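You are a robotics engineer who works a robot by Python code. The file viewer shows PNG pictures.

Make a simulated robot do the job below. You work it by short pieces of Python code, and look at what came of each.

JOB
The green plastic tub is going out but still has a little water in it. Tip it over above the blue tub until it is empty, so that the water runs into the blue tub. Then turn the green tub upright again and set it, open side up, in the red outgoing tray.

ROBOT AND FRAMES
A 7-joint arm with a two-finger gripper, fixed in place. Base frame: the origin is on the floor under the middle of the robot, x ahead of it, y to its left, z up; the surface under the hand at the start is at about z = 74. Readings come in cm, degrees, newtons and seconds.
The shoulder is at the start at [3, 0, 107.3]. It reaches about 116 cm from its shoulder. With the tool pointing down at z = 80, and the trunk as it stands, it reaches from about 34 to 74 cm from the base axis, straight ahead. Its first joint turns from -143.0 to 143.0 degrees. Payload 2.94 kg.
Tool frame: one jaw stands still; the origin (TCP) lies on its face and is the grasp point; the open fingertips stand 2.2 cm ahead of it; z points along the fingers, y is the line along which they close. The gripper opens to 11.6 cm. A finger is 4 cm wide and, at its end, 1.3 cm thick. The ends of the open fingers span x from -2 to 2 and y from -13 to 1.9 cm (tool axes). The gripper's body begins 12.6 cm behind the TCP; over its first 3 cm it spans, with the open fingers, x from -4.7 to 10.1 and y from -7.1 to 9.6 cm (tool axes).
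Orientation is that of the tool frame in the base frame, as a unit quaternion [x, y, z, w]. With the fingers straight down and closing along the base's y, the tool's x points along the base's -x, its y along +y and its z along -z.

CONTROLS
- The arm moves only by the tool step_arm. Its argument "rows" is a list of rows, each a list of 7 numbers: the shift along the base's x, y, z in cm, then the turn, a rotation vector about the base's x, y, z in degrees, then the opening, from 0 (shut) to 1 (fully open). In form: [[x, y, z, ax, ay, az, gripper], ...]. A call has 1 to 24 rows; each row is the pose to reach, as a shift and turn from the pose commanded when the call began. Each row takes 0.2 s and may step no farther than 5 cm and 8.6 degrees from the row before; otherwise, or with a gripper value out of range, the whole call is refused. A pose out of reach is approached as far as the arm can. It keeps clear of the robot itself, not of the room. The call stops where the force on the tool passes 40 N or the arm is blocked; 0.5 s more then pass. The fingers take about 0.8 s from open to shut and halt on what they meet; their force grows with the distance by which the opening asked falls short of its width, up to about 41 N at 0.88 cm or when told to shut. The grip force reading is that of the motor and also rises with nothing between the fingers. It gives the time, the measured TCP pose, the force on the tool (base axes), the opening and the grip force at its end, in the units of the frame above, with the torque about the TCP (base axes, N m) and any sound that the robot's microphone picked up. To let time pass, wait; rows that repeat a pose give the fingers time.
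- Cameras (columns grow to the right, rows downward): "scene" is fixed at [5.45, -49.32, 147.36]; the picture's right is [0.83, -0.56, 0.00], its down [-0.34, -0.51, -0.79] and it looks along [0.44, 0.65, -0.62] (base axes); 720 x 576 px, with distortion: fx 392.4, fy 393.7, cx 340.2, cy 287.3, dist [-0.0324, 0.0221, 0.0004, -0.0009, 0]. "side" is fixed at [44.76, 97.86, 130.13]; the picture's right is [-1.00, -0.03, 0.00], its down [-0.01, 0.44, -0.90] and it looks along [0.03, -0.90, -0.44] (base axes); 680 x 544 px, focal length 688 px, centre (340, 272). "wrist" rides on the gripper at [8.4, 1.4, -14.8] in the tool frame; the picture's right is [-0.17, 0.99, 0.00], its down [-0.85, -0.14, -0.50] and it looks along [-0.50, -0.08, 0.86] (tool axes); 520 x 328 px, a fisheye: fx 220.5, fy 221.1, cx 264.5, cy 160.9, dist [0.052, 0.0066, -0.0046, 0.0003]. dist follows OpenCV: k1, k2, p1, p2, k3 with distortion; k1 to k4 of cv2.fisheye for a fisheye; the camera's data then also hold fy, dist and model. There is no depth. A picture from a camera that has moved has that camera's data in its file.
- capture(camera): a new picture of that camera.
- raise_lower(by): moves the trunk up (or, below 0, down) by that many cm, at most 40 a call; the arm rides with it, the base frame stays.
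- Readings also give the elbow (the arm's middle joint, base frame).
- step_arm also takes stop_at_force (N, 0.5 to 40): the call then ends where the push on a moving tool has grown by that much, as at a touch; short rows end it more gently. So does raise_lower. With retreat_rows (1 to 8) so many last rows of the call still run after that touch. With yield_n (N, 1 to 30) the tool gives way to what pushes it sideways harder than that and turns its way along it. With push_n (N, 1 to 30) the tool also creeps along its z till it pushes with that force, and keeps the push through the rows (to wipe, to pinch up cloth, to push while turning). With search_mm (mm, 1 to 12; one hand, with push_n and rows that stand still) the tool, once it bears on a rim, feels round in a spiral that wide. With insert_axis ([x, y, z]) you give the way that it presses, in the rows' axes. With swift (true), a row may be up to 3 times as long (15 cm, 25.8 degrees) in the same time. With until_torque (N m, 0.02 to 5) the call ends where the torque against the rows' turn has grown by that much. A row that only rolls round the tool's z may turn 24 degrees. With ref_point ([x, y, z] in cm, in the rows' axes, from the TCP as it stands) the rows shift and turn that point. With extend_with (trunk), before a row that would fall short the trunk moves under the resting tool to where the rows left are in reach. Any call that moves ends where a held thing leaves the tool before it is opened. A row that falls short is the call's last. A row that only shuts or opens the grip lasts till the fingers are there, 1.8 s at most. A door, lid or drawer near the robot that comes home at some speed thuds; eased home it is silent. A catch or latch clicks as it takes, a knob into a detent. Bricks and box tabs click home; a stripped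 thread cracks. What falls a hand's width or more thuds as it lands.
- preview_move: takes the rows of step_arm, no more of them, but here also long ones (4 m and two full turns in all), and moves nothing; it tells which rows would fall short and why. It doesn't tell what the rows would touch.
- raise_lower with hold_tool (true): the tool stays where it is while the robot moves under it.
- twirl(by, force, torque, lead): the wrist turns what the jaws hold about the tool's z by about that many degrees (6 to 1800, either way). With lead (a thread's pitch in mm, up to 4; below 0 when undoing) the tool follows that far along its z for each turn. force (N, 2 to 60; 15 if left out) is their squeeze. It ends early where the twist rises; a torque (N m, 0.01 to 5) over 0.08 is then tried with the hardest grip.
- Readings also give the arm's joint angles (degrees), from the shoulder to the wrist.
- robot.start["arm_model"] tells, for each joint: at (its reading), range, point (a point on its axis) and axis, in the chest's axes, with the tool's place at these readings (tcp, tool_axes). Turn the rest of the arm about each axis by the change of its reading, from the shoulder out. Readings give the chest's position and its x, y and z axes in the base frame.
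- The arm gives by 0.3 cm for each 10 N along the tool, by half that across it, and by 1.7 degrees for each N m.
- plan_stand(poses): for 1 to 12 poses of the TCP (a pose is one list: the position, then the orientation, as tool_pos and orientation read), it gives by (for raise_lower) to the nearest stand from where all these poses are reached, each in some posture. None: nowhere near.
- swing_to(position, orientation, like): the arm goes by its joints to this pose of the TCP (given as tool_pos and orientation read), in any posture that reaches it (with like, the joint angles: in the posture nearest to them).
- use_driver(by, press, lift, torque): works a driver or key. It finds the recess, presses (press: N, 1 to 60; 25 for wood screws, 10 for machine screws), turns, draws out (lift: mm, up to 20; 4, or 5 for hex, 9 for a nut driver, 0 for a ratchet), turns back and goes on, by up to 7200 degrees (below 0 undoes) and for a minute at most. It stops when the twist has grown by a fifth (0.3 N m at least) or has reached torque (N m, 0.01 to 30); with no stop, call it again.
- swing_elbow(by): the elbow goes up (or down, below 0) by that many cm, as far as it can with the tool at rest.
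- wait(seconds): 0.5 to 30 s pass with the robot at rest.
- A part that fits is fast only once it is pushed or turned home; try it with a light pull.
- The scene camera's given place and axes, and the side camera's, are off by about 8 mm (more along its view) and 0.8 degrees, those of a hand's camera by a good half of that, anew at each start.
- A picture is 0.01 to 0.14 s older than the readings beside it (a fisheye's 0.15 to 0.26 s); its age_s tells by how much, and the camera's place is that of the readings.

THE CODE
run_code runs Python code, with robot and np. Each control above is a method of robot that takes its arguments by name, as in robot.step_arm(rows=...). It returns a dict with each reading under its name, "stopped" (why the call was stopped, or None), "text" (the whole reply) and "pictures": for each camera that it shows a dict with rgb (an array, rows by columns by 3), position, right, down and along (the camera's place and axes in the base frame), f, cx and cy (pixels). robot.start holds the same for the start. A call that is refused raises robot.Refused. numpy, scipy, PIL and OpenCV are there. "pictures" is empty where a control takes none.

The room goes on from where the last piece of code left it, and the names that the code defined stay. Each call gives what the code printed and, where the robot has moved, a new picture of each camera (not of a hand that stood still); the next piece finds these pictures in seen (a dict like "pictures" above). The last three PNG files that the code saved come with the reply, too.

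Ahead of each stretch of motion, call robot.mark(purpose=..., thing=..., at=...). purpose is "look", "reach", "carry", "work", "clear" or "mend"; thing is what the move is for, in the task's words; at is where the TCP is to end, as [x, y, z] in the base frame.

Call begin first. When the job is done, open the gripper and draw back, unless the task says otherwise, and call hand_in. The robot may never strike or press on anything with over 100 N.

Request:
begin()

```text
The code runs in /workdir/runs/start0.
clock: 0.0
tool_pos: [30.57, 40.73, 108.8]
orientation: [0.001, 1.0, -0.001, -0.001]
contact_force: [0.3, 0.2, -0.6]
wrist_torque: [0.02, 0.01, -0.03]
width: 11.59
gripper_force: 0.0
joint angles: [-54.0, 8.9, -1.9, 23.0, 4.0, 20.4, 53.8]
elbow: [19.79, 25.68, 152.93]
trunk travel left (down, up): [-25.1, 23.9]
chest position: [0.18, 0.13, 115.63]
chest axes: [[1.0, 0.0, -0.001], [0.0, 1.0, -0.0015], [0.001, 0.0015, 1.0]]
at 0 s; pictures: scene, wrist, side
```

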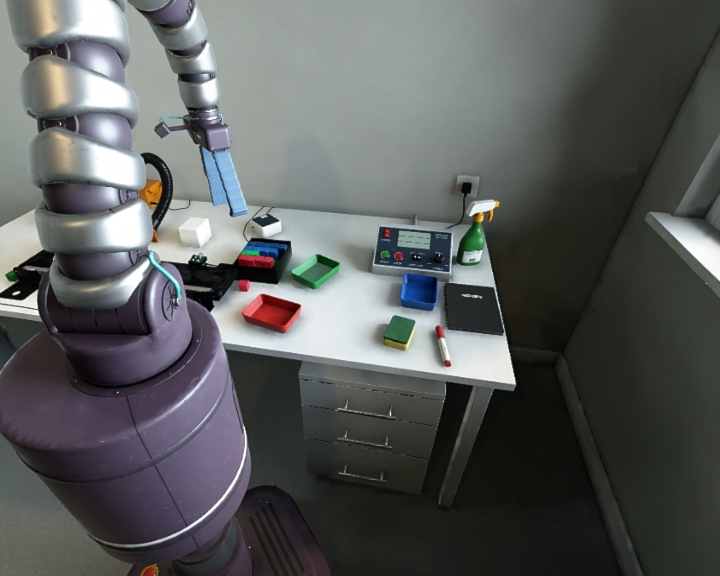

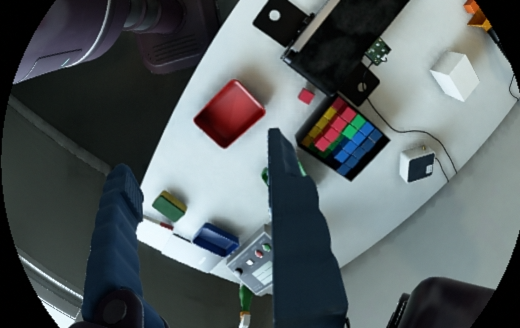

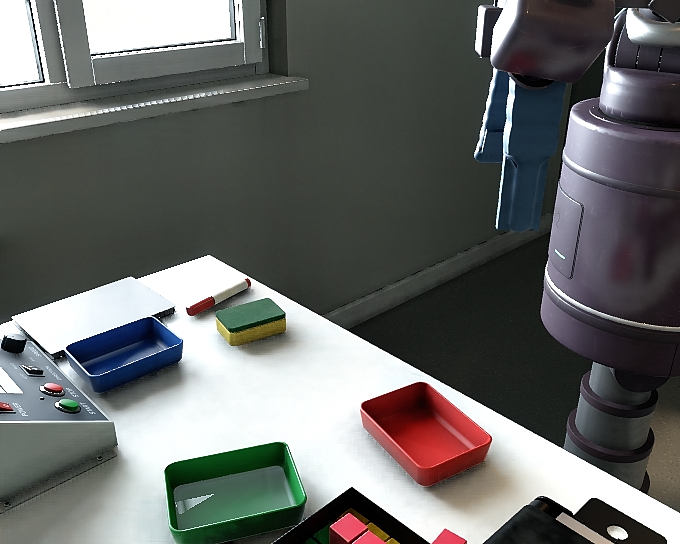

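```python
from PIL import Image
import cv2
print(robot.start.keys())
print(robot.start['arm_model'])
P=robot.start['pictures']
for k,v in P.items():
    print(k,{a:b for a,b in v.items() if a!='rgb'})
def crop(img,box,s,name):
    im=Image.fromarray(img).crop(box); im=im.resize((im.width*s,im.height*s),Image.BICUBIC); im.save(name)
crop(P['scene']['rgb'],(220,220,470,370),5,'a.png')
crop(P['side']['rgb'],(140,370,510,544),4,'b.png')
crop(P['side']['rgb'],(0,260,320,480),4,'c.png')
```

```text
dict_keys(['stopped', 'text', 'clock', 'tool_pos', 'orientation', 'contact_force', 'wrist_torque', 'width', 'gripper_force', 'joint angles', 'elbow', 'trunk travel left (down, up)', 'chest position', 'chest axes', 'pictures', 'arm_model'])
{'at': [-53.96, 8.89, -1.94, 23.02, 3.96, 20.42, 53.8], 'range': [[-141.0, 141.0], [-24.0, 37.0], [-36.0, 36.0], [-17.0, 37.0], [-164.0, 164.0], [-39.0, 39.0], [-172.0, 172.0]], 'point': [[2.89, -0.16, -8.4], [4.71, 2.34, 13.34], [8.11, 7.4, 25.53], [19.66, 25.6, 37.38], [23.2, 30.43, 34.11], [30.4, 40.28, 19.66], [30.41, 40.29, 13.66]], 'axis': [[0.001, 0.0015, -1.0], [-2.4259, 1.765, 0.0002], [1.0524, 1.4466, -0.8944], [-3.2982, 2.2503, -0.2414], [0.5184, 0.7084, -0.479], [-2.4207, 1.7721, 0.001], [0.0008, 0.0017, -1.0]], 'slides': [False, False, False, False, False, False, False], 'tcp': [30.42, 40.33, -6.64], 'tool_axes': [[-1.0, 0.0002, -0.0008], [0.0002, 1.0, 0.0017], [0.0008, 0.0017, -1.0]]}
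scene {'position': array([  5.45, -49.32, 147.36]), 'right': array([ 0.8307, -0.5567,  0.    ]), 'down': array([-0.3441, -0.5135, -0.7861]), 'along': array([ 0.4376,  0.653 , -0.6181]), 'f': 392.4, 'cx': 340.2, 'cy': 287.3, 'fy': 393.7, 'dist': array([-0.0324,  0.0221,  0.0004, -0.0009,  0.    ]), 'model': 'radial', 'age_s': 0.031}
wrist {'position': array([ 22.3 ,  42.11, 123.51]), 'right': array([ 0.1653,  0.9862, -0.0047]), 'down': array([ 0.8544, -0.1408,  0.5002]), 'along': array([ 0.4926, -0.0866, -0.866 ]), 'f': 220.5, 'cx': 264.5, 'cy': 160.9, 'fy': 221.1, 'dist': array([ 0.052 ,  0.0066, -0.0046,  0.0003]), 'model': 'fisheye', 'age_s': 0.243}
side {'position': array([ 44.76,  97.86, 130.13]), 'right': array([-0.9995, -0.0331,  0.    ]), 'down': array([-0.0146,  0.4425, -0.8966]), 'along': array([ 0.0296, -0.8962, -0.4428]), 'f': 687.8, 'cx': 340.0, 'cy': 272.0, 'age_s': 0.015}
at 0 s; pictures: a.png, b.png, c.png
```

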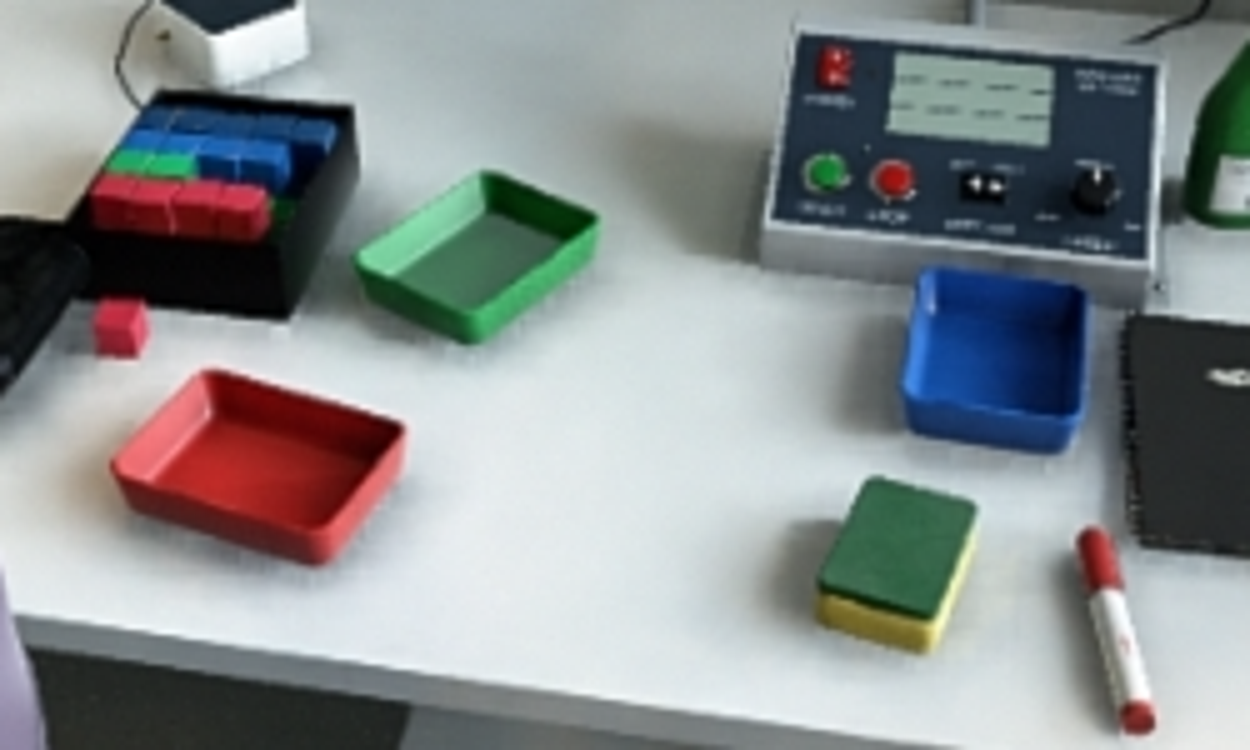

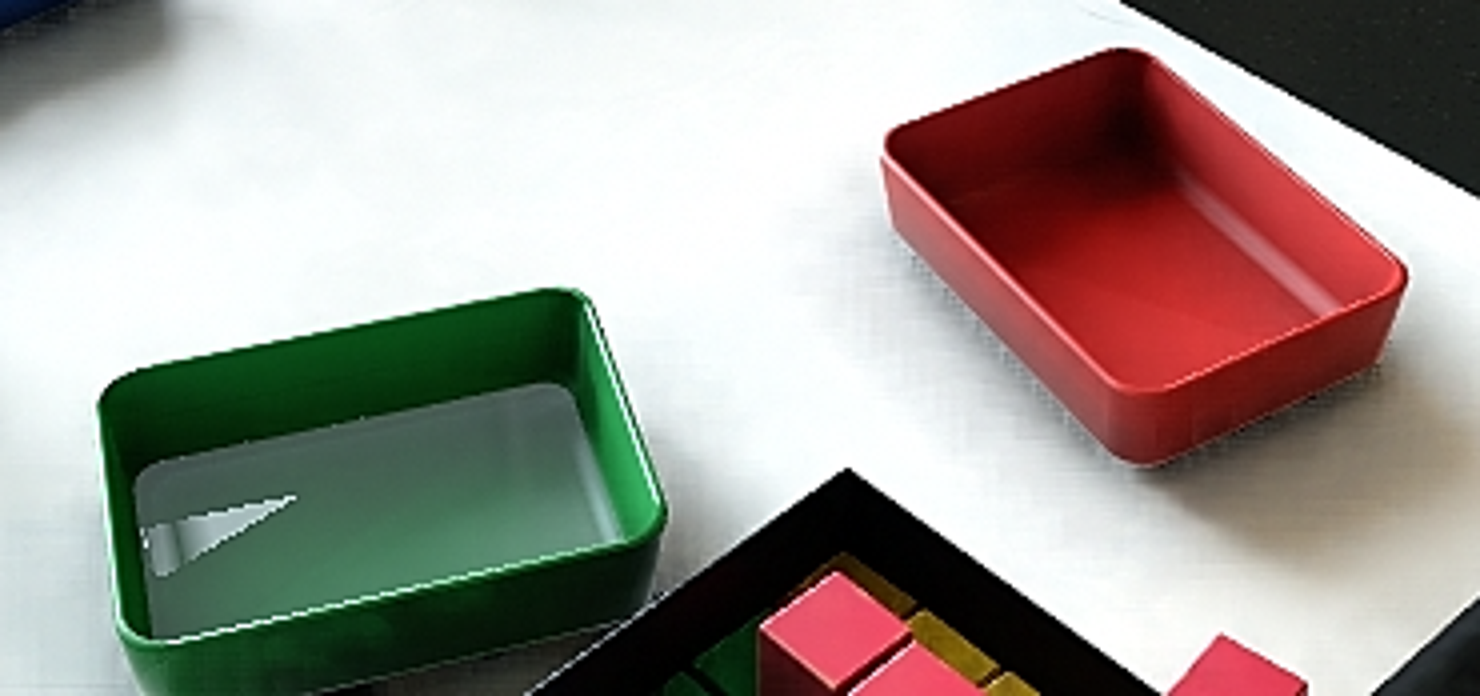

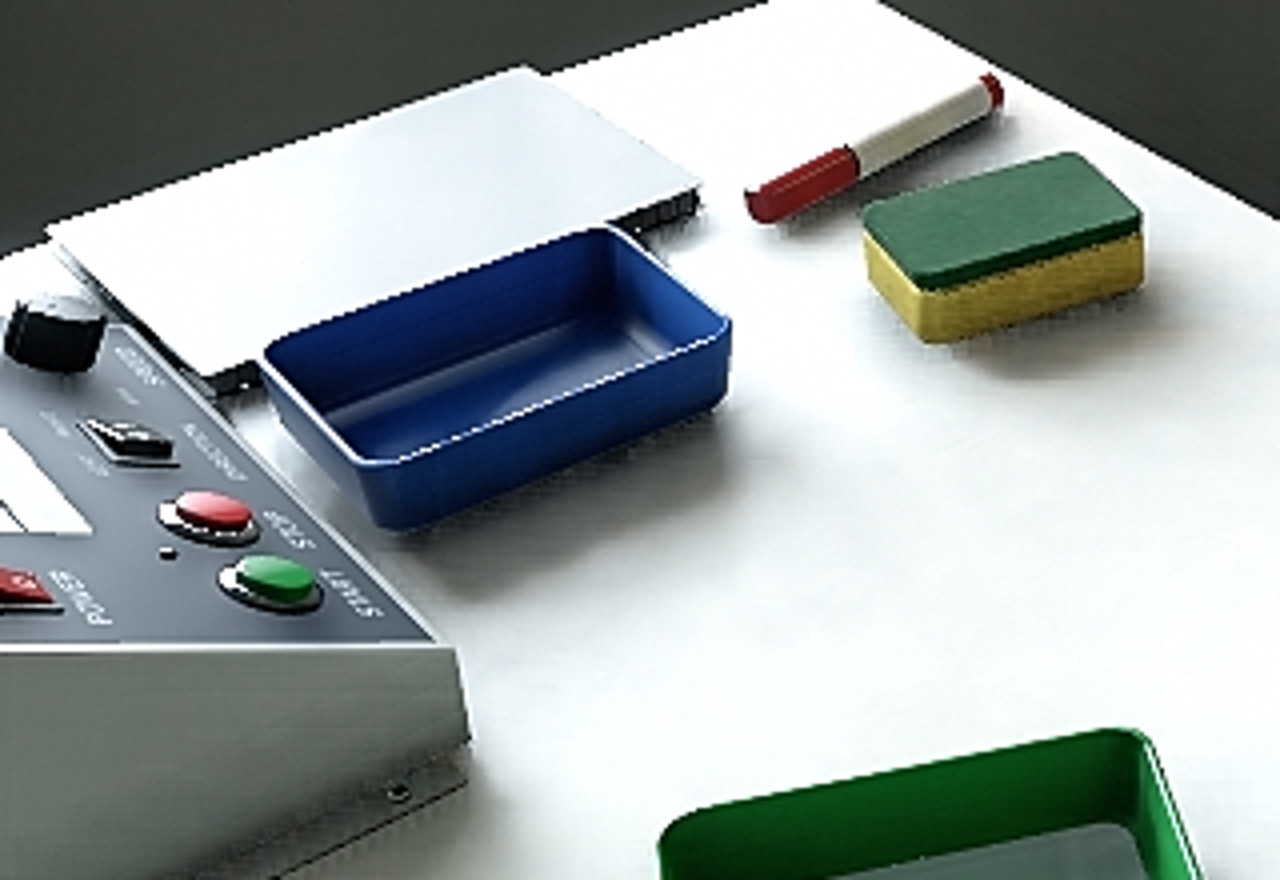

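```python
from scipy.spatial.transform import Rotation as Rot
from scipy.optimize import least_squares
def camR(c): return np.array([c['right'],c['down'],c['along']],float)
def Kof(c): return np.array([[c['f'],0,c['cx']],[0,c.get('fy',c['f']),c['cy']],[0,0,1.]])
def proj(c,X):
    X=np.atleast_2d(X).astype(float); Y=(X-c['position'])@camR(c).T
    m=c.get('model')
    if m=='fisheye':
        r=np.hypot(Y[:,0],Y[:,1]); th=np.arctan2(r,Y[:,2]); k=c['dist']
        td=th*(1+k[0]*th**2+k[1]*th**4+k[2]*th**6+k[3]*th**8); s=td/np.maximum(r,1e-9)
        return np.c_[c['f']*Y[:,0]*s+c['cx'],c['fy']*Y[:,1]*s+c['cy']]
    d=np.array(c['dist'],float) if m else np.zeros(5)
    return cv2.projectPoints(Y.reshape(-1,1,3),np.zeros(3),np.zeros(3),Kof(c),d)[0].reshape(-1,2)
def ray(c,uv):
    uv=np.array(uv,float).reshape(-1,1,2); m=c.get('model')
    if m=='fisheye': n=cv2.fisheye.undistortPoints(uv,Kof(c),np.array(c['dist'],float).reshape(4,1)).reshape(-1,2)
    else: n=cv2.undistortPoints(uv,Kof(c),np.array(c['dist'],float) if m else np.zeros(5)).reshape(-1,2)
    d=np.c_[n,np.ones(len(n))]@camR(c); return d/np.linalg.norm(d,axis=1,keepdims=True)
def onz(c,uv,z):
    d=ray(c,uv); t=(z-c['position'][2])/d[:,2]; return c['position']+d*t[:,None]
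def tri(obs):
    A=np.zeros((3,3));b=np.zeros(3);L=[]
    for c,uv in obs:
        d=ray(c,uv)[0];M=np.eye(3)-np.outer(d,d);A+=M;b+=M@c['position'];L.append((M,c['position']))
    X=np.linalg.solve(A,b); return X,[np.linalg.norm(M@(X-p)) for M,p in L]
np.set_printoptions(precision=2,suppress=True)
sc,sd,wr=P['scene'],P['side'],P['wrist']
A=lambda x,y:(220+x/5-.4,220+y/5-.4)
B=lambda x,y:(140+x/4-.375,370+y/4-.375)
C=lambda x,y:(0+x/4-.375,260+y/4-.375)
pairs={'g far-left':(A(487,171),B(135,644)),'g far right':(A(599,215),B(108,384)),'g near right':(A(474,314),B(580,290)),'g near left':(A(355,262),B(662,528)),
'r1':(A(208,371),B(1130,394)),'r2':(A(406,426),B(887,140)),'r3':(A(322,532),B(1132,47)),'r4':(A(112,466),B(1408,275)),
'b1':(A(924,269),C(368,463)),'b2':(A(1087,290),C(264,353)),'b3':(A(1078,420),C(612,225)),'b4':(A(905,396),C(730,325)),
'pen':(A(1137,717),C(992,92)),'greenbtn':(A(824,170),C(275,574)),'redbtn':(A(893,176),C(213,508))}
for k,(a,b) in pairs.items():
    X,e=tri([(sc,a),(sd,b)]);print(k,X,np.round(e,2))
crop(wr['rgb'],(130,50,400,300),5,'a.png')
```

```text
g far-left [62.21 47.42 74.74] [1.41 1.41]
g far right [65.26 38.45 75.14] [1.37 1.37]
g near right [52.6  33.57 75.11] [1.01 1.01]
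g near left [49.36 42.69 74.78] [1.06 1.06]
r1 [36.58 37.22 75.13] [0.83 0.83]
r2 [43.62 26.25 75.48] [0.81 0.81]
r3 [35.5  20.97 75.67] [0.68 0.68]
r4 [28.19 32.07 75.53] [0.51 0.51]
b1 [79.36 22.3  75.45] [1.82 1.82]
b2 [86.12 15.07 75.24] [1.49 1.49]
b3 [76.06  5.88 75.68] [1.29 1.29]
b4 [69.52 13.02 75.64] [1.47 1.47]
pen [ 64.05 -10.63  73.53] [0.97 0.97]
greenbtn [78.5  31.66 78.01] [1.72 1.72]
redbtn [81.68 28.56 78.1 ] [1.71 1.71]
at 0 s; pictures: a.png
```

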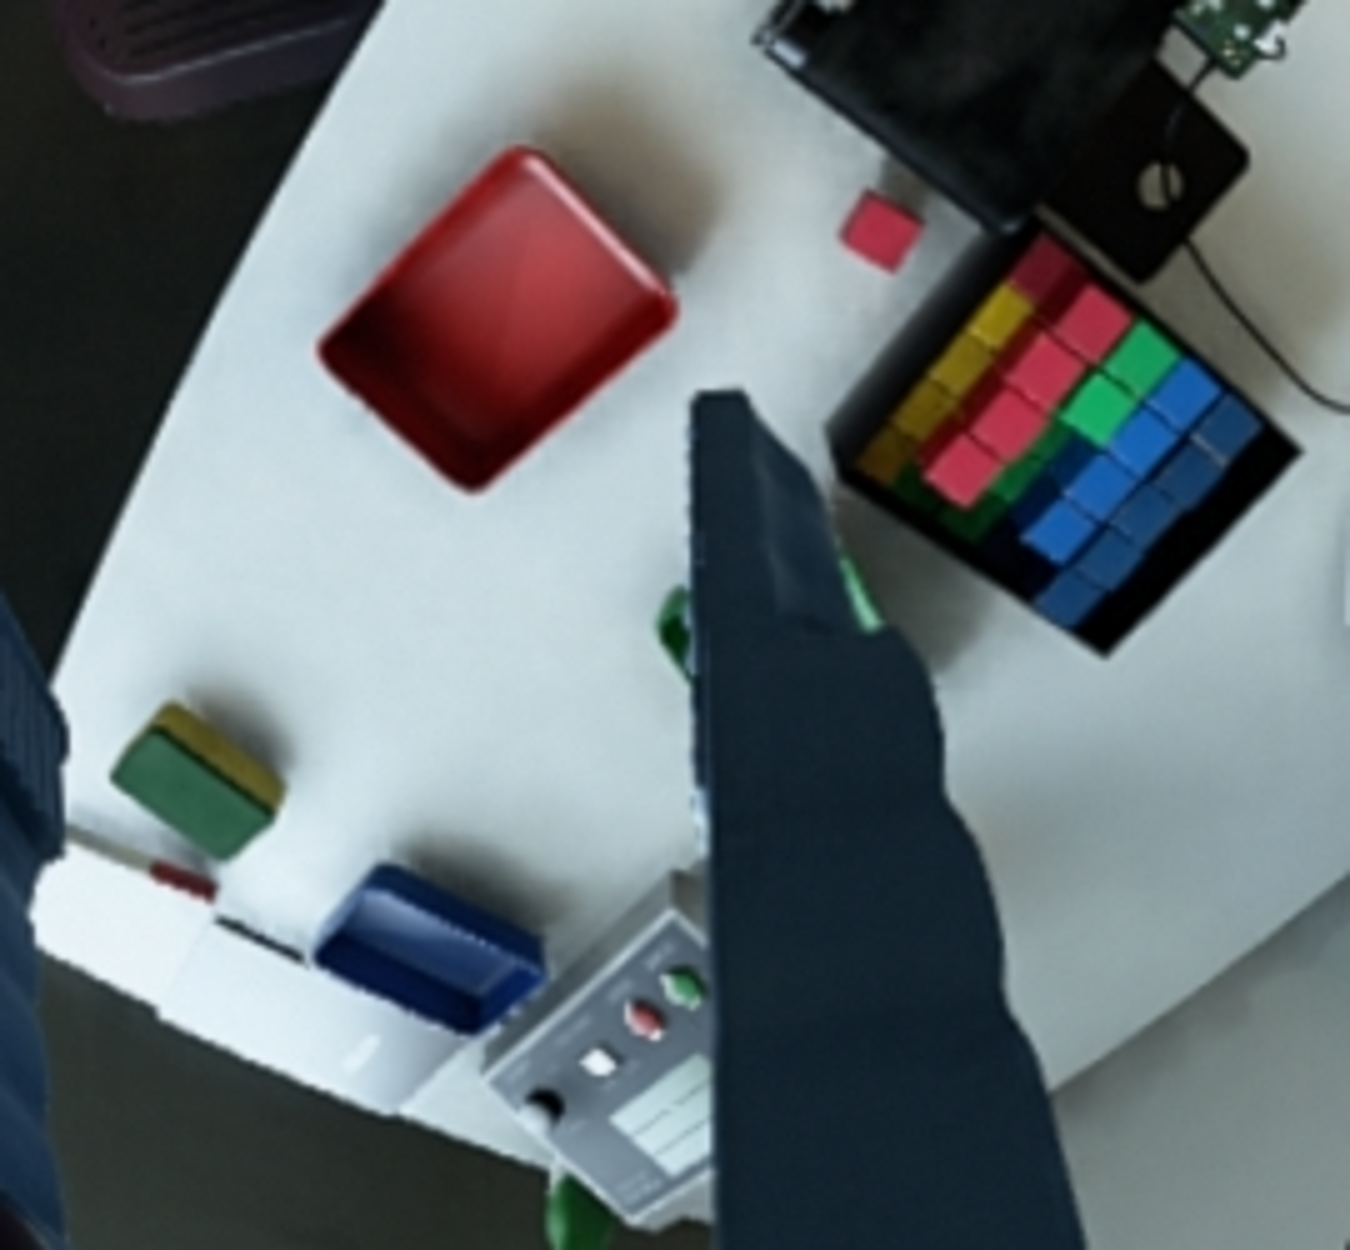

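```python
crop(sc['rgb'],(140,100,320,300),6,'a.png')
crop(sd['rgb'],(440,0,640,250),5,'b.png')
crop(sd['rgb'],(260,440,680,544),3,'c.png')
```

```text
at 0 s; pictures: a.png, b.png, c.png
```

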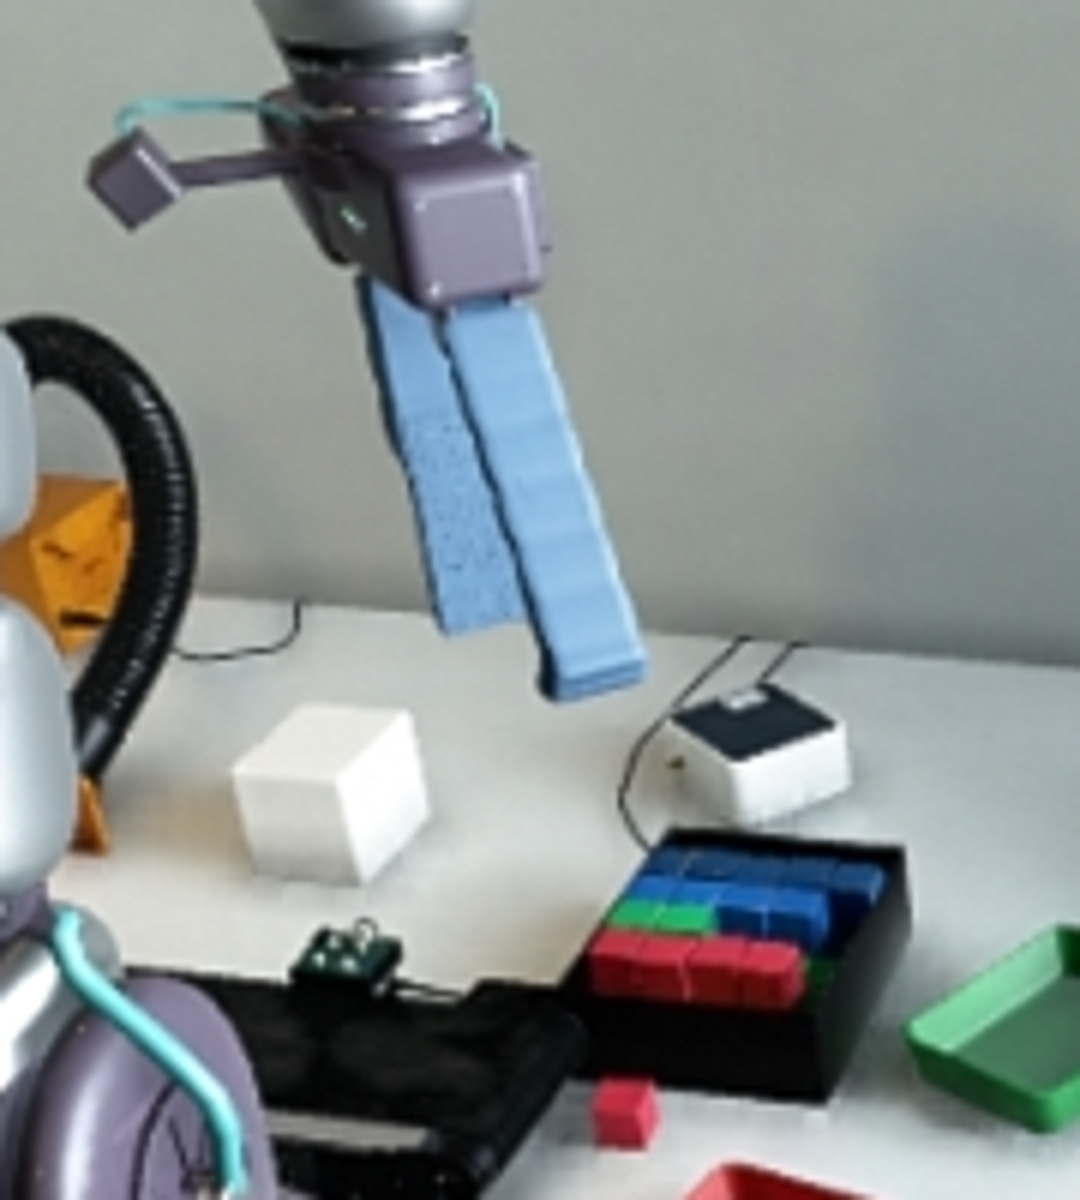

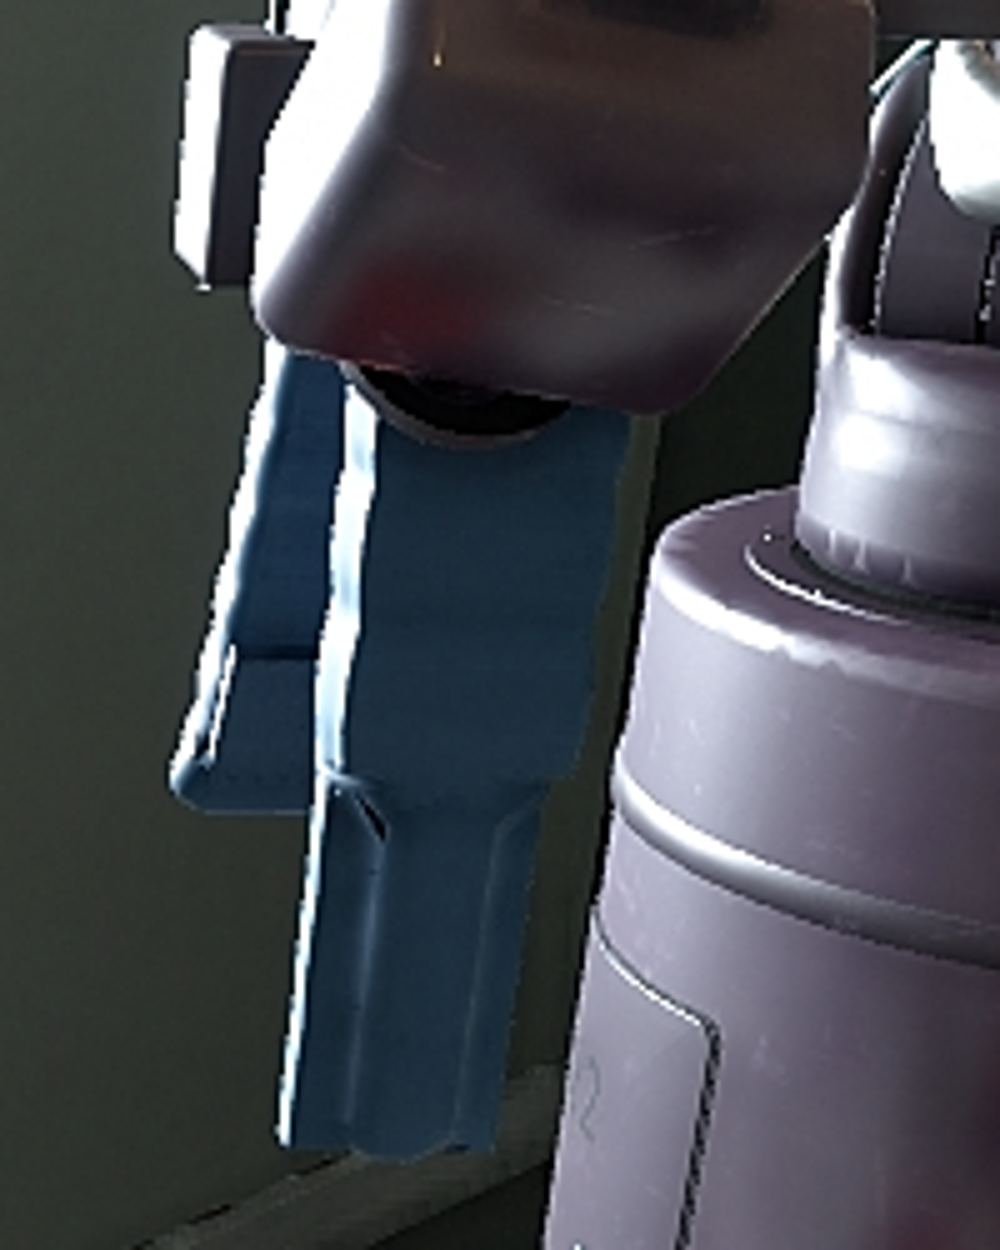

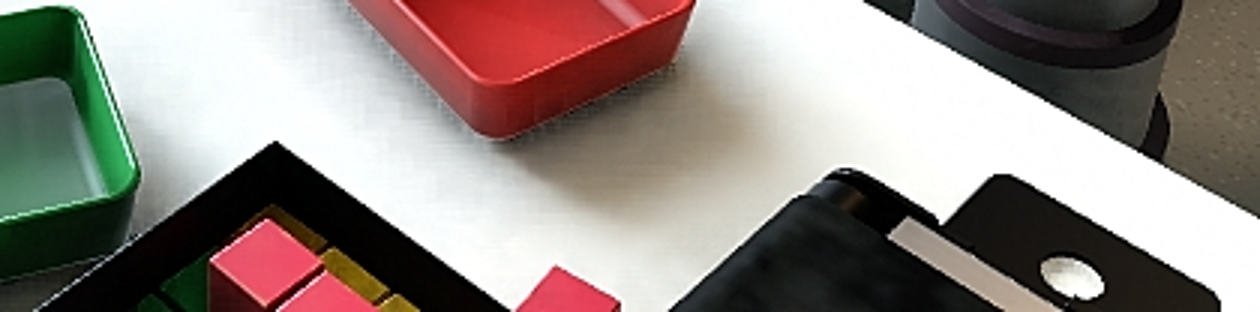

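```python
crop(sc['rgb'],(360,215,530,400),6,'a.png')
crop(wr['rgb'],(380,30,500,200),6,'b.png')
crop(sd['rgb'],(0,240,300,400),4,'c.png')
```

```text
at 0 s; pictures: a.png, b.png, c.png
```

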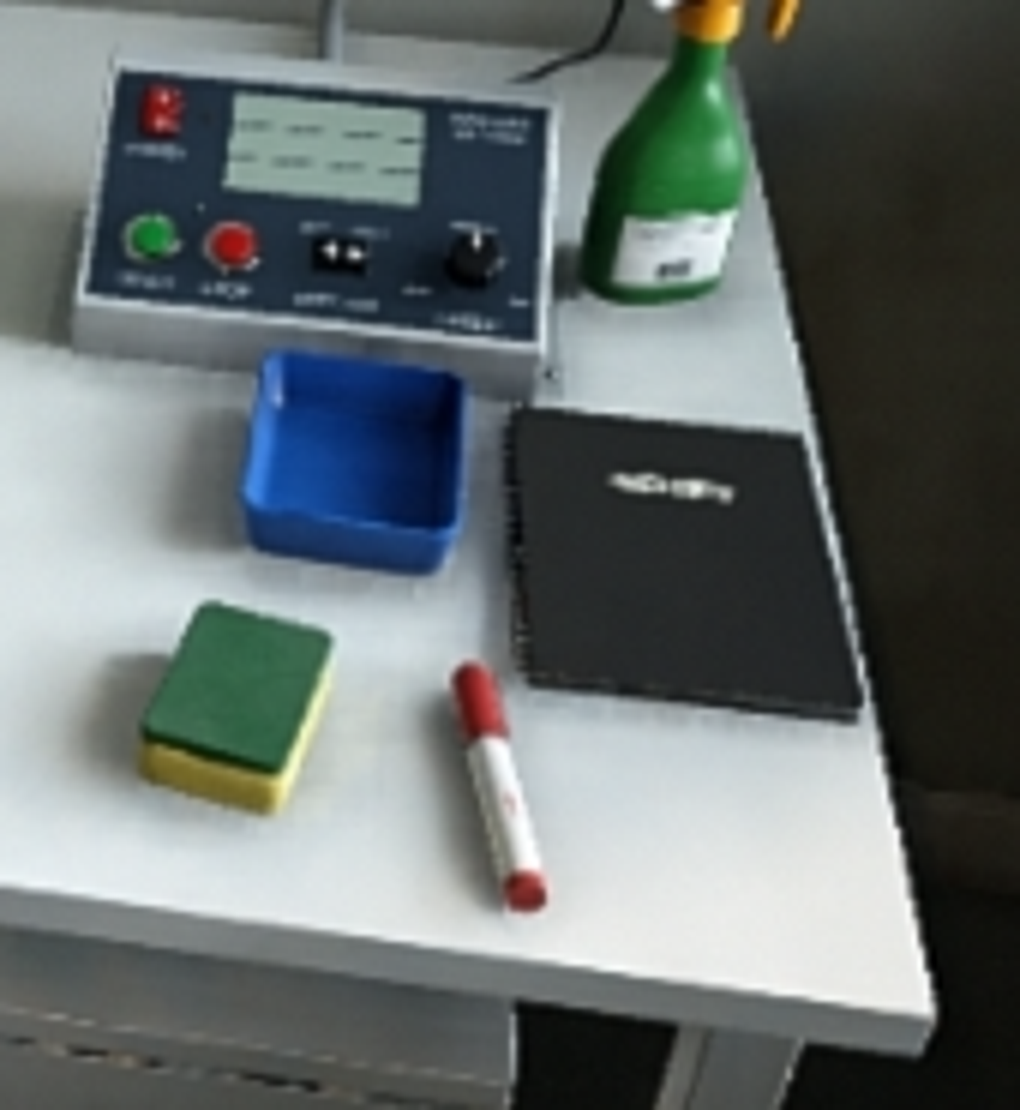

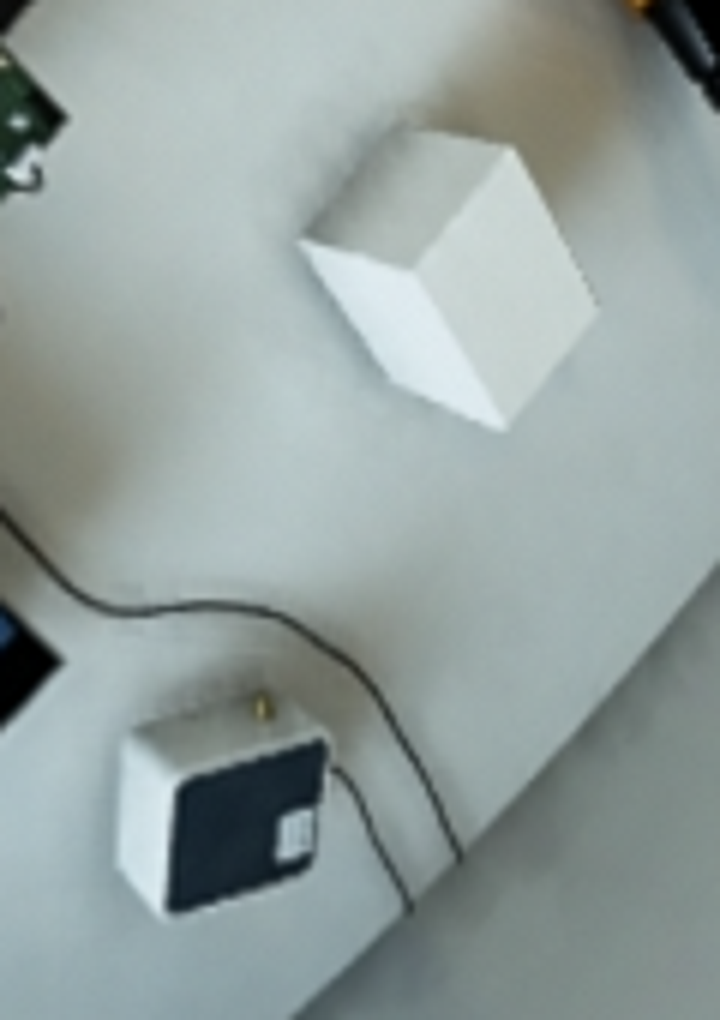

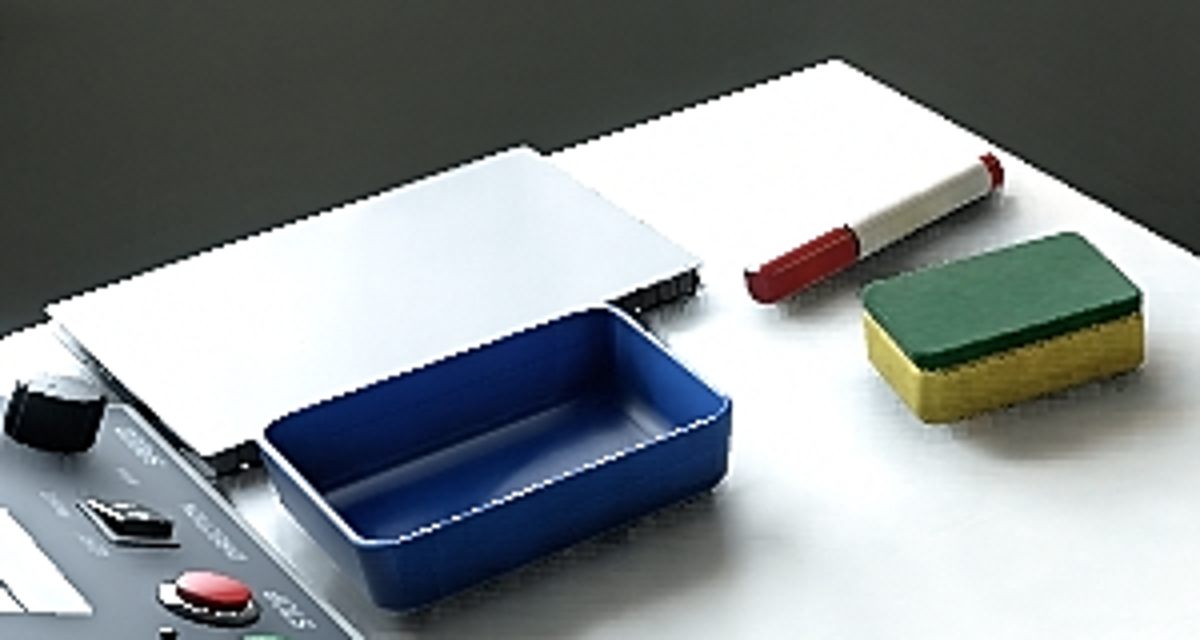

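```python
from scipy.spatial import ConvexHull
from scipy import ndimage as ndi
mk=lambda x0,y0,s:(lambda x,y:(x0+(x+.5)/s-.5,y0+(y+.5)/s-.5))
D=mk(140,100,6);E=mk(440,0,5);F=mk(260,440,3);W=mk(130,50,5);G=mk(360,215,6);H=mk(380,30,6);I_=mk(0,240,4)
pts={
'tcorner':{'sc':G(935,1019),'sd':I_(838,57)},
'nb1':{'sc':G(803,435),'sd':I_(46,309)},
'nb2':{'sc':G(862,706),'sd':I_(526,145)},
'gbtn':{'sc':G(151,233),'sd':C(275,574),'wr':W(682,990)},
'rbtn':{'sc':G(232,242),'sd':C(213,507),'wr':W(644,1021)},
'panel':{'sc':G(76,298),'sd':C(453,647),'wr':W(672,908)},
'penmid':{'sc':G(487,737),'sd':I_(852,240)},
'sponge':{'sc':G(238,683),'sd':I_(1002,293),'wr':W(192,795)},
'wc1':{'sc':D(232,771),'wr':H(511,146)},'wc2':{'sc':D(337,778),'wr':H(413,269)},'wc3':{'sc':D(410,708),'wr':H(505,431)},'wc4':{'sc':D(302,704),'wr':H(599,310)},'wcb':{'sc':D(361,884),'wr':H(298,240)},
'bb1':{'sc':D(668,828),'wr':W(1304,452)},'bb2':{'sc':D(905,847),'wr':W(1107,658)},
'bb3':{'sd':F(276,141),'wr':W(836,473)},
'rc':{'sd':F(264,253),'wr':W(966,473),'sc':D(775,955)},
}
def silh(c,box,col,up=4):
    x0,y0,x1,y1=box; im=c['rgb'][y0:y1,x0:x1].astype(np.float32)
    im=cv2.resize(im,None,fx=up,fy=up,interpolation=cv2.INTER_CUBIC)
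    i='rgb'.index(col); o=[j for j in range(3) if j!=i]
    mn=im[...,o].min(-1); mx=im[...,o].max(-1)
    m=(im[...,i]-mx>12)&((im[...,i]-mn)/(im[...,i]+10)>0.3)
    l,n=ndi.label(m); m=l==(np.argmax(np.bincount(l.ravel())[1:])+1)
    cs=cv2.findContours(m.astype(np.uint8),cv2.RETR_EXTERNAL,cv2.CHAIN_APPROX_NONE)[0]
    p=max(cs,key=len)[:,0,:]; return (p+.5)/up-.5+[x0,y0]
def adj(c,p):
    c=dict(c); R=Rot.from_rotvec(np.radians(p[3:])).as_matrix()
    c['position']=c['position']+p[:3]
    for k in('right','down','along'): c[k]=R@c[k]
    return c
cams0={'sc':sc,'sd':sd,'wr':wr}
names=list(pts)
X0=np.array([tri([(cams0[k],v) for k,v in pts[n].items()])[0] for n in names])
T0=np.array(robot.start['tool_pos']);R0=Rot.from_quat(robot.start['orientation']).as_matrix()
known=[('sd',E(281,1143),T0+R0@[-2,0.2,2.2]),('sd',E(494,1150),T0+R0@[2,0.5,2.2]),('sc',D(446,634),T0+R0@[2,0,2.2]),('wr',W(693,392),T0+R0@[2,0,2.2])]
for k,uv,X in known: print(k,np.array(uv),proj(cams0[k],X))
def res(x):
    cs={k:adj(cams0[k],x[6*i:6*i+6]) for i,k in enumerate(cams0)}
    X=x[18:].reshape(-1,3); r=[]
    for n,Xi in zip(names,X):
        for k,uv in pts[n].items(): r+=list((proj(cs[k],Xi)[0]-uv)/0.5)
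    for k,uv,Xi in known: r+=list((proj(cs[k],Xi)[0]-uv)/1.5)
    r+=list(x[:18]/np.array([.6]*3+[.6]*3+[.6]*3+[.6]*3+[.3]*3+[.35]*3))
    r+=[(X[names.index('tcorner'),2]-X[names.index('wcb'),2])/.1,(X[0,2]-74)/.6]
    return np.array(r)
s=least_squares(res,np.r_[np.zeros(18),X0.ravel()],loss='soft_l1')
print(s.x[:18].reshape(3,6),s.cost)
for n,X in zip(names,s.x[18:].reshape(-1,3)):print(n,X)
print(s.fun)
cs={k:adj(cams0[k],s.x[6*i:6*i+6]) for i,k in enumerate(cams0)}
for k,(a,b) in pairs.items():
    X,e=tri([(cs['sc'],a),(cs['sd'],b)]);print(k,X,np.round(e,2))
```

```text
sd [495.8 228.2] [[498.44 227.91]]
sd [538.4 229.6] [[544.67 229.75]]
sc [213.92 205.25] [[211.74 195.03]]
wr [268.2 128. ] [[261.48 125.13]]
[[-0.32 -0.36  0.49  1.2  -0.54 -0.11]
 [-0.19 -0.21 -0.63 -0.33  0.73 -0.15]
 [ 0.01 -0.42 -0.36 -0.33 -0.15  0.1 ]] 18.36408809191424
tcorner [ 72.89 -22.88  73.99]
nb1 [98.76  4.53 74.79]
nb2 [ 84.15 -10.37  75.08]
gbtn [77.86 32.68 79.83]
rbtn [80.96 29.56 79.86]
panel [72.88 32.77 77.41]
penmid [68.14 -2.33 75.15]
sponge [60.61  5.18 76.97]
wc1 [26.23 86.03 81.15]
wc2 [30.95 80.88 81.49]
wc3 [37.56 87.31 81.43]
wc4 [32.58 92.67 81.  ]
wcb [31.11 81.19 74.  ]
bb1 [46.14 67.32 79.78]
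bb2 [56.43 57.67 79.67]
bb3 [44.34 44.78 79.69]
rc [44.67 50.41 80.44]
[ 0.   -0.09  0.04 -0.1  -0.05  0.06 -0.03 -0.03  0.08 -0.09  0.06  0.06
  0.54  0.11  0.04 -0.26  1.07 -0.73  0.57 -0.31  0.24  0.17  0.21  0.24
  0.33  0.13  0.04 -0.15  0.57 -0.29 -2.93  1.75 -0.82 -0.58  0.4  -0.68
  0.27  0.56 -0.67  0.24 -0.58  0.05 -0.14  0.34 -0.97  0.21 -0.12  0.53
 -0.75  0.32 -0.06  0.49  0.49 -0.13  0.09 -0.32  0.5   0.45  0.29 -0.21
  0.93 -0.71 -0.05 -0.75  0.29 -0.36 -0.06 -0.33  0.35  0.22 -0.22  1.63
 -0.03  0.13 -0.51  0.31 -0.7  -0.26 -2.51 -0.44 -0.01  0.17 -0.26  0.45
 -0.42 -1.99 -0.53 -0.6   0.81  2.01 -0.91 -0.18 -0.31 -0.35 -1.06 -0.55
  1.21 -0.25  0.03 -1.41 -1.19 -0.94 -0.42  0.28 -0.14 -0.02]
g far-left [61.63 48.8  77.12] [0.05 0.05]
g far right [64.67 39.82 77.25] [0.04 0.04]
g near right [52.28 35.16 77.12] [0.11 0.11]
g near left [49.1  44.33 77.05] [0.02 0.02]
r1 [36.58 39.   77.23] [0.09 0.09]
r2 [43.46 27.92 77.31] [0.11 0.11]
r3 [35.44 22.67 77.37] [0.09 0.09]
r4 [28.3  33.87 77.47] [0.06 0.06]
b1 [78.61 23.43 77.17] [0.23 0.23]
b2 [85.29 16.09 76.86] [0.15 0.15]
b3 [75.39  6.99 77.17] [0.13 0.13]
b4 [68.94 14.25 77.21] [0.1 0.1]
pen [63.46 -9.47 74.89] [0.17 0.17]
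greenbtn [77.75 32.78 79.83] [0.08 0.08]
redbtn [80.91 29.63 79.86] [0.04 0.04]
at 0 s; pictures: none, as the robot has not moved
```

```python
def rrect(cx,cy,yaw,L,Wd,r,z,n=8):
    p=[]
    for k,(sx,sy) in enumerate([(1,1),(-1,1),(-1,-1),(1,-1)]):
        a=np.linspace(k*np.pi/2,(k+1)*np.pi/2,n)
        p.append(np.c_[sx*(L/2-r)+r*np.cos(a),sy*(Wd/2-r)+r*np.sin(a)])
    p=np.vstack(p);c,s_=np.cos(np.radians(yaw)),np.sin(np.radians(yaw))
    return np.c_[cx+c*p[:,0]-s_*p[:,1],cy+s_*p[:,0]+c*p[:,1],np.full(len(p),z)]
def tub(p,z0):
    cx,cy,yaw,L,Wd,h,t,r=p
    return rrect(cx,cy,yaw,L,Wd,r,z0+h),rrect(cx,cy,yaw,L-2*t,Wd-2*t,max(r-t*.3,.2),z0+.1)
def hulld(uv,q):
    eq=ConvexHull(uv).equations; return (q@eq[:,:2].T+eq[:,2]).max(1)
S={'g':[('sc',silh(sc,(288,248,346,296),'g')),('sd',silh(sd,(155,432,318,544),'g'))],
   'r':[('sc',silh(sc,(236,292,308,340),'r')),('sd',silh(sd,(350,372,502,496),'r')),('wr',silh(wr,(186,72,272,156),'r'))],
   'b':[('sc',silh(sc,(394,271,444,317),'b')),('sd',silh(sd,(58,308,192,400),'b')),('wr',silh(wr,(186,216,246,262),'b'))]}
for k in S:
    for i,(c,q) in enumerate(S[k]):
        q=q[hulld(q,q)>-0.8]
        if c=='sd' and k=='g': q=q[(q[:,1]<541)&~((q[:,0]>215)&(q[:,1]>508))]
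        S[k][i]=(c,q[::6])
init={'g':[56.9,42,19.6,14.2,10.3,3.3,.5,1.2],'r':[35.9,30.9,-58,14,10.3,3.3,.5,1.2],'b':[77,15.2,43,14.2,10.3,3.3,.5,1.2]}
def res2(x):
    n=len(s.x); r=list(res(x[:n])); cs={k:adj(cams0[k],x[6*i:6*i+6]) for i,k in enumerate(cams0)}
    z0=x[20]; bias=dict(zip(cams0,x[-3:]))
    for j,k in enumerate('grb'):
        M=np.vstack(tub(x[n+8*j:n+8*j+8],z0))
        for c,q in S[k]: r+=list((hulld(proj(cs[c],M),q)-bias[c])/1.5)
    r+=list((x[-3:]-.3)/.3)
    return np.array(r)
s2=least_squares(res2,np.r_[s.x,init['g'],init['r'],init['b'],0,0,0],loss='soft_l1',f_scale=.7,max_nfev=30)
x=s2.x;n=len(s.x);cs={k:adj(cams0[k],x[6*i:6*i+6]) for i,k in enumerate(cams0)}
print(x[:18].reshape(3,6),x[20],x[-3:]);TB={k:x[n+8*j:n+8*j+8] for j,k in enumerate('grb')};print(TB)
def overlay(c,box,sc_,curves,name,dots=()):
    im=np.array(Image.fromarray(c['rgb']).crop(box).resize(((box[2]-box[0])*sc_,(box[3]-box[1])*sc_),Image.BICUBIC))
    f=lambda u:np.round(((u-box[:2]+.5)*sc_-.5)*16).astype(np.int32)
    for M in curves: cv2.polylines(im,[f(proj(c,M))],True,(255,255,0),1,cv2.LINE_AA,4)
    for q in dots:
        for u in f(q): cv2.circle(im,tuple(int(a) for a in u),20,(255,0,255),-1,cv2.LINE_AA,4)
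    Image.fromarray(im).save(name)
cur=[m for k in 'grb' for m in tub(TB[k],x[20])]
dd=lambda cc:[q for k in S for c,q in S[k] if c==cc]
overlay(cs['sc'],(230,240,450,340),6,cur,'a.png',dd('sc'));overlay(cs['sd'],(50,300,510,544),3,cur,'b.png',dd('sd'));overlay(cs['wr'],(170,60,330,270),5,cur,'c.png',dd('wr'))
```

```text
[[-0.3  -1.05  0.85  1.08 -0.69 -0.03]
 [-0.69 -0.43 -0.7  -0.41  0.19  0.04]
 [ 0.03 -0.29 -0.27 -0.75 -0.25 -0.06]] 74.22013970294216 [ 0.12  0.28 -0.03]
{'g': array([57.16, 41.65, 19.05, 13.83, 10.57,  2.77,  0.51,  1.26]), 'r': array([ 36.06,  30.63, -57.51,  14.09,  10.29,   2.98,   0.44,   1.35]), 'b': array([77.57, 14.89, 43.42, 14.03, 10.77,  2.87,  0.62,  1.32])}
at 0 s; pictures: a.png, b.png, c.png
```

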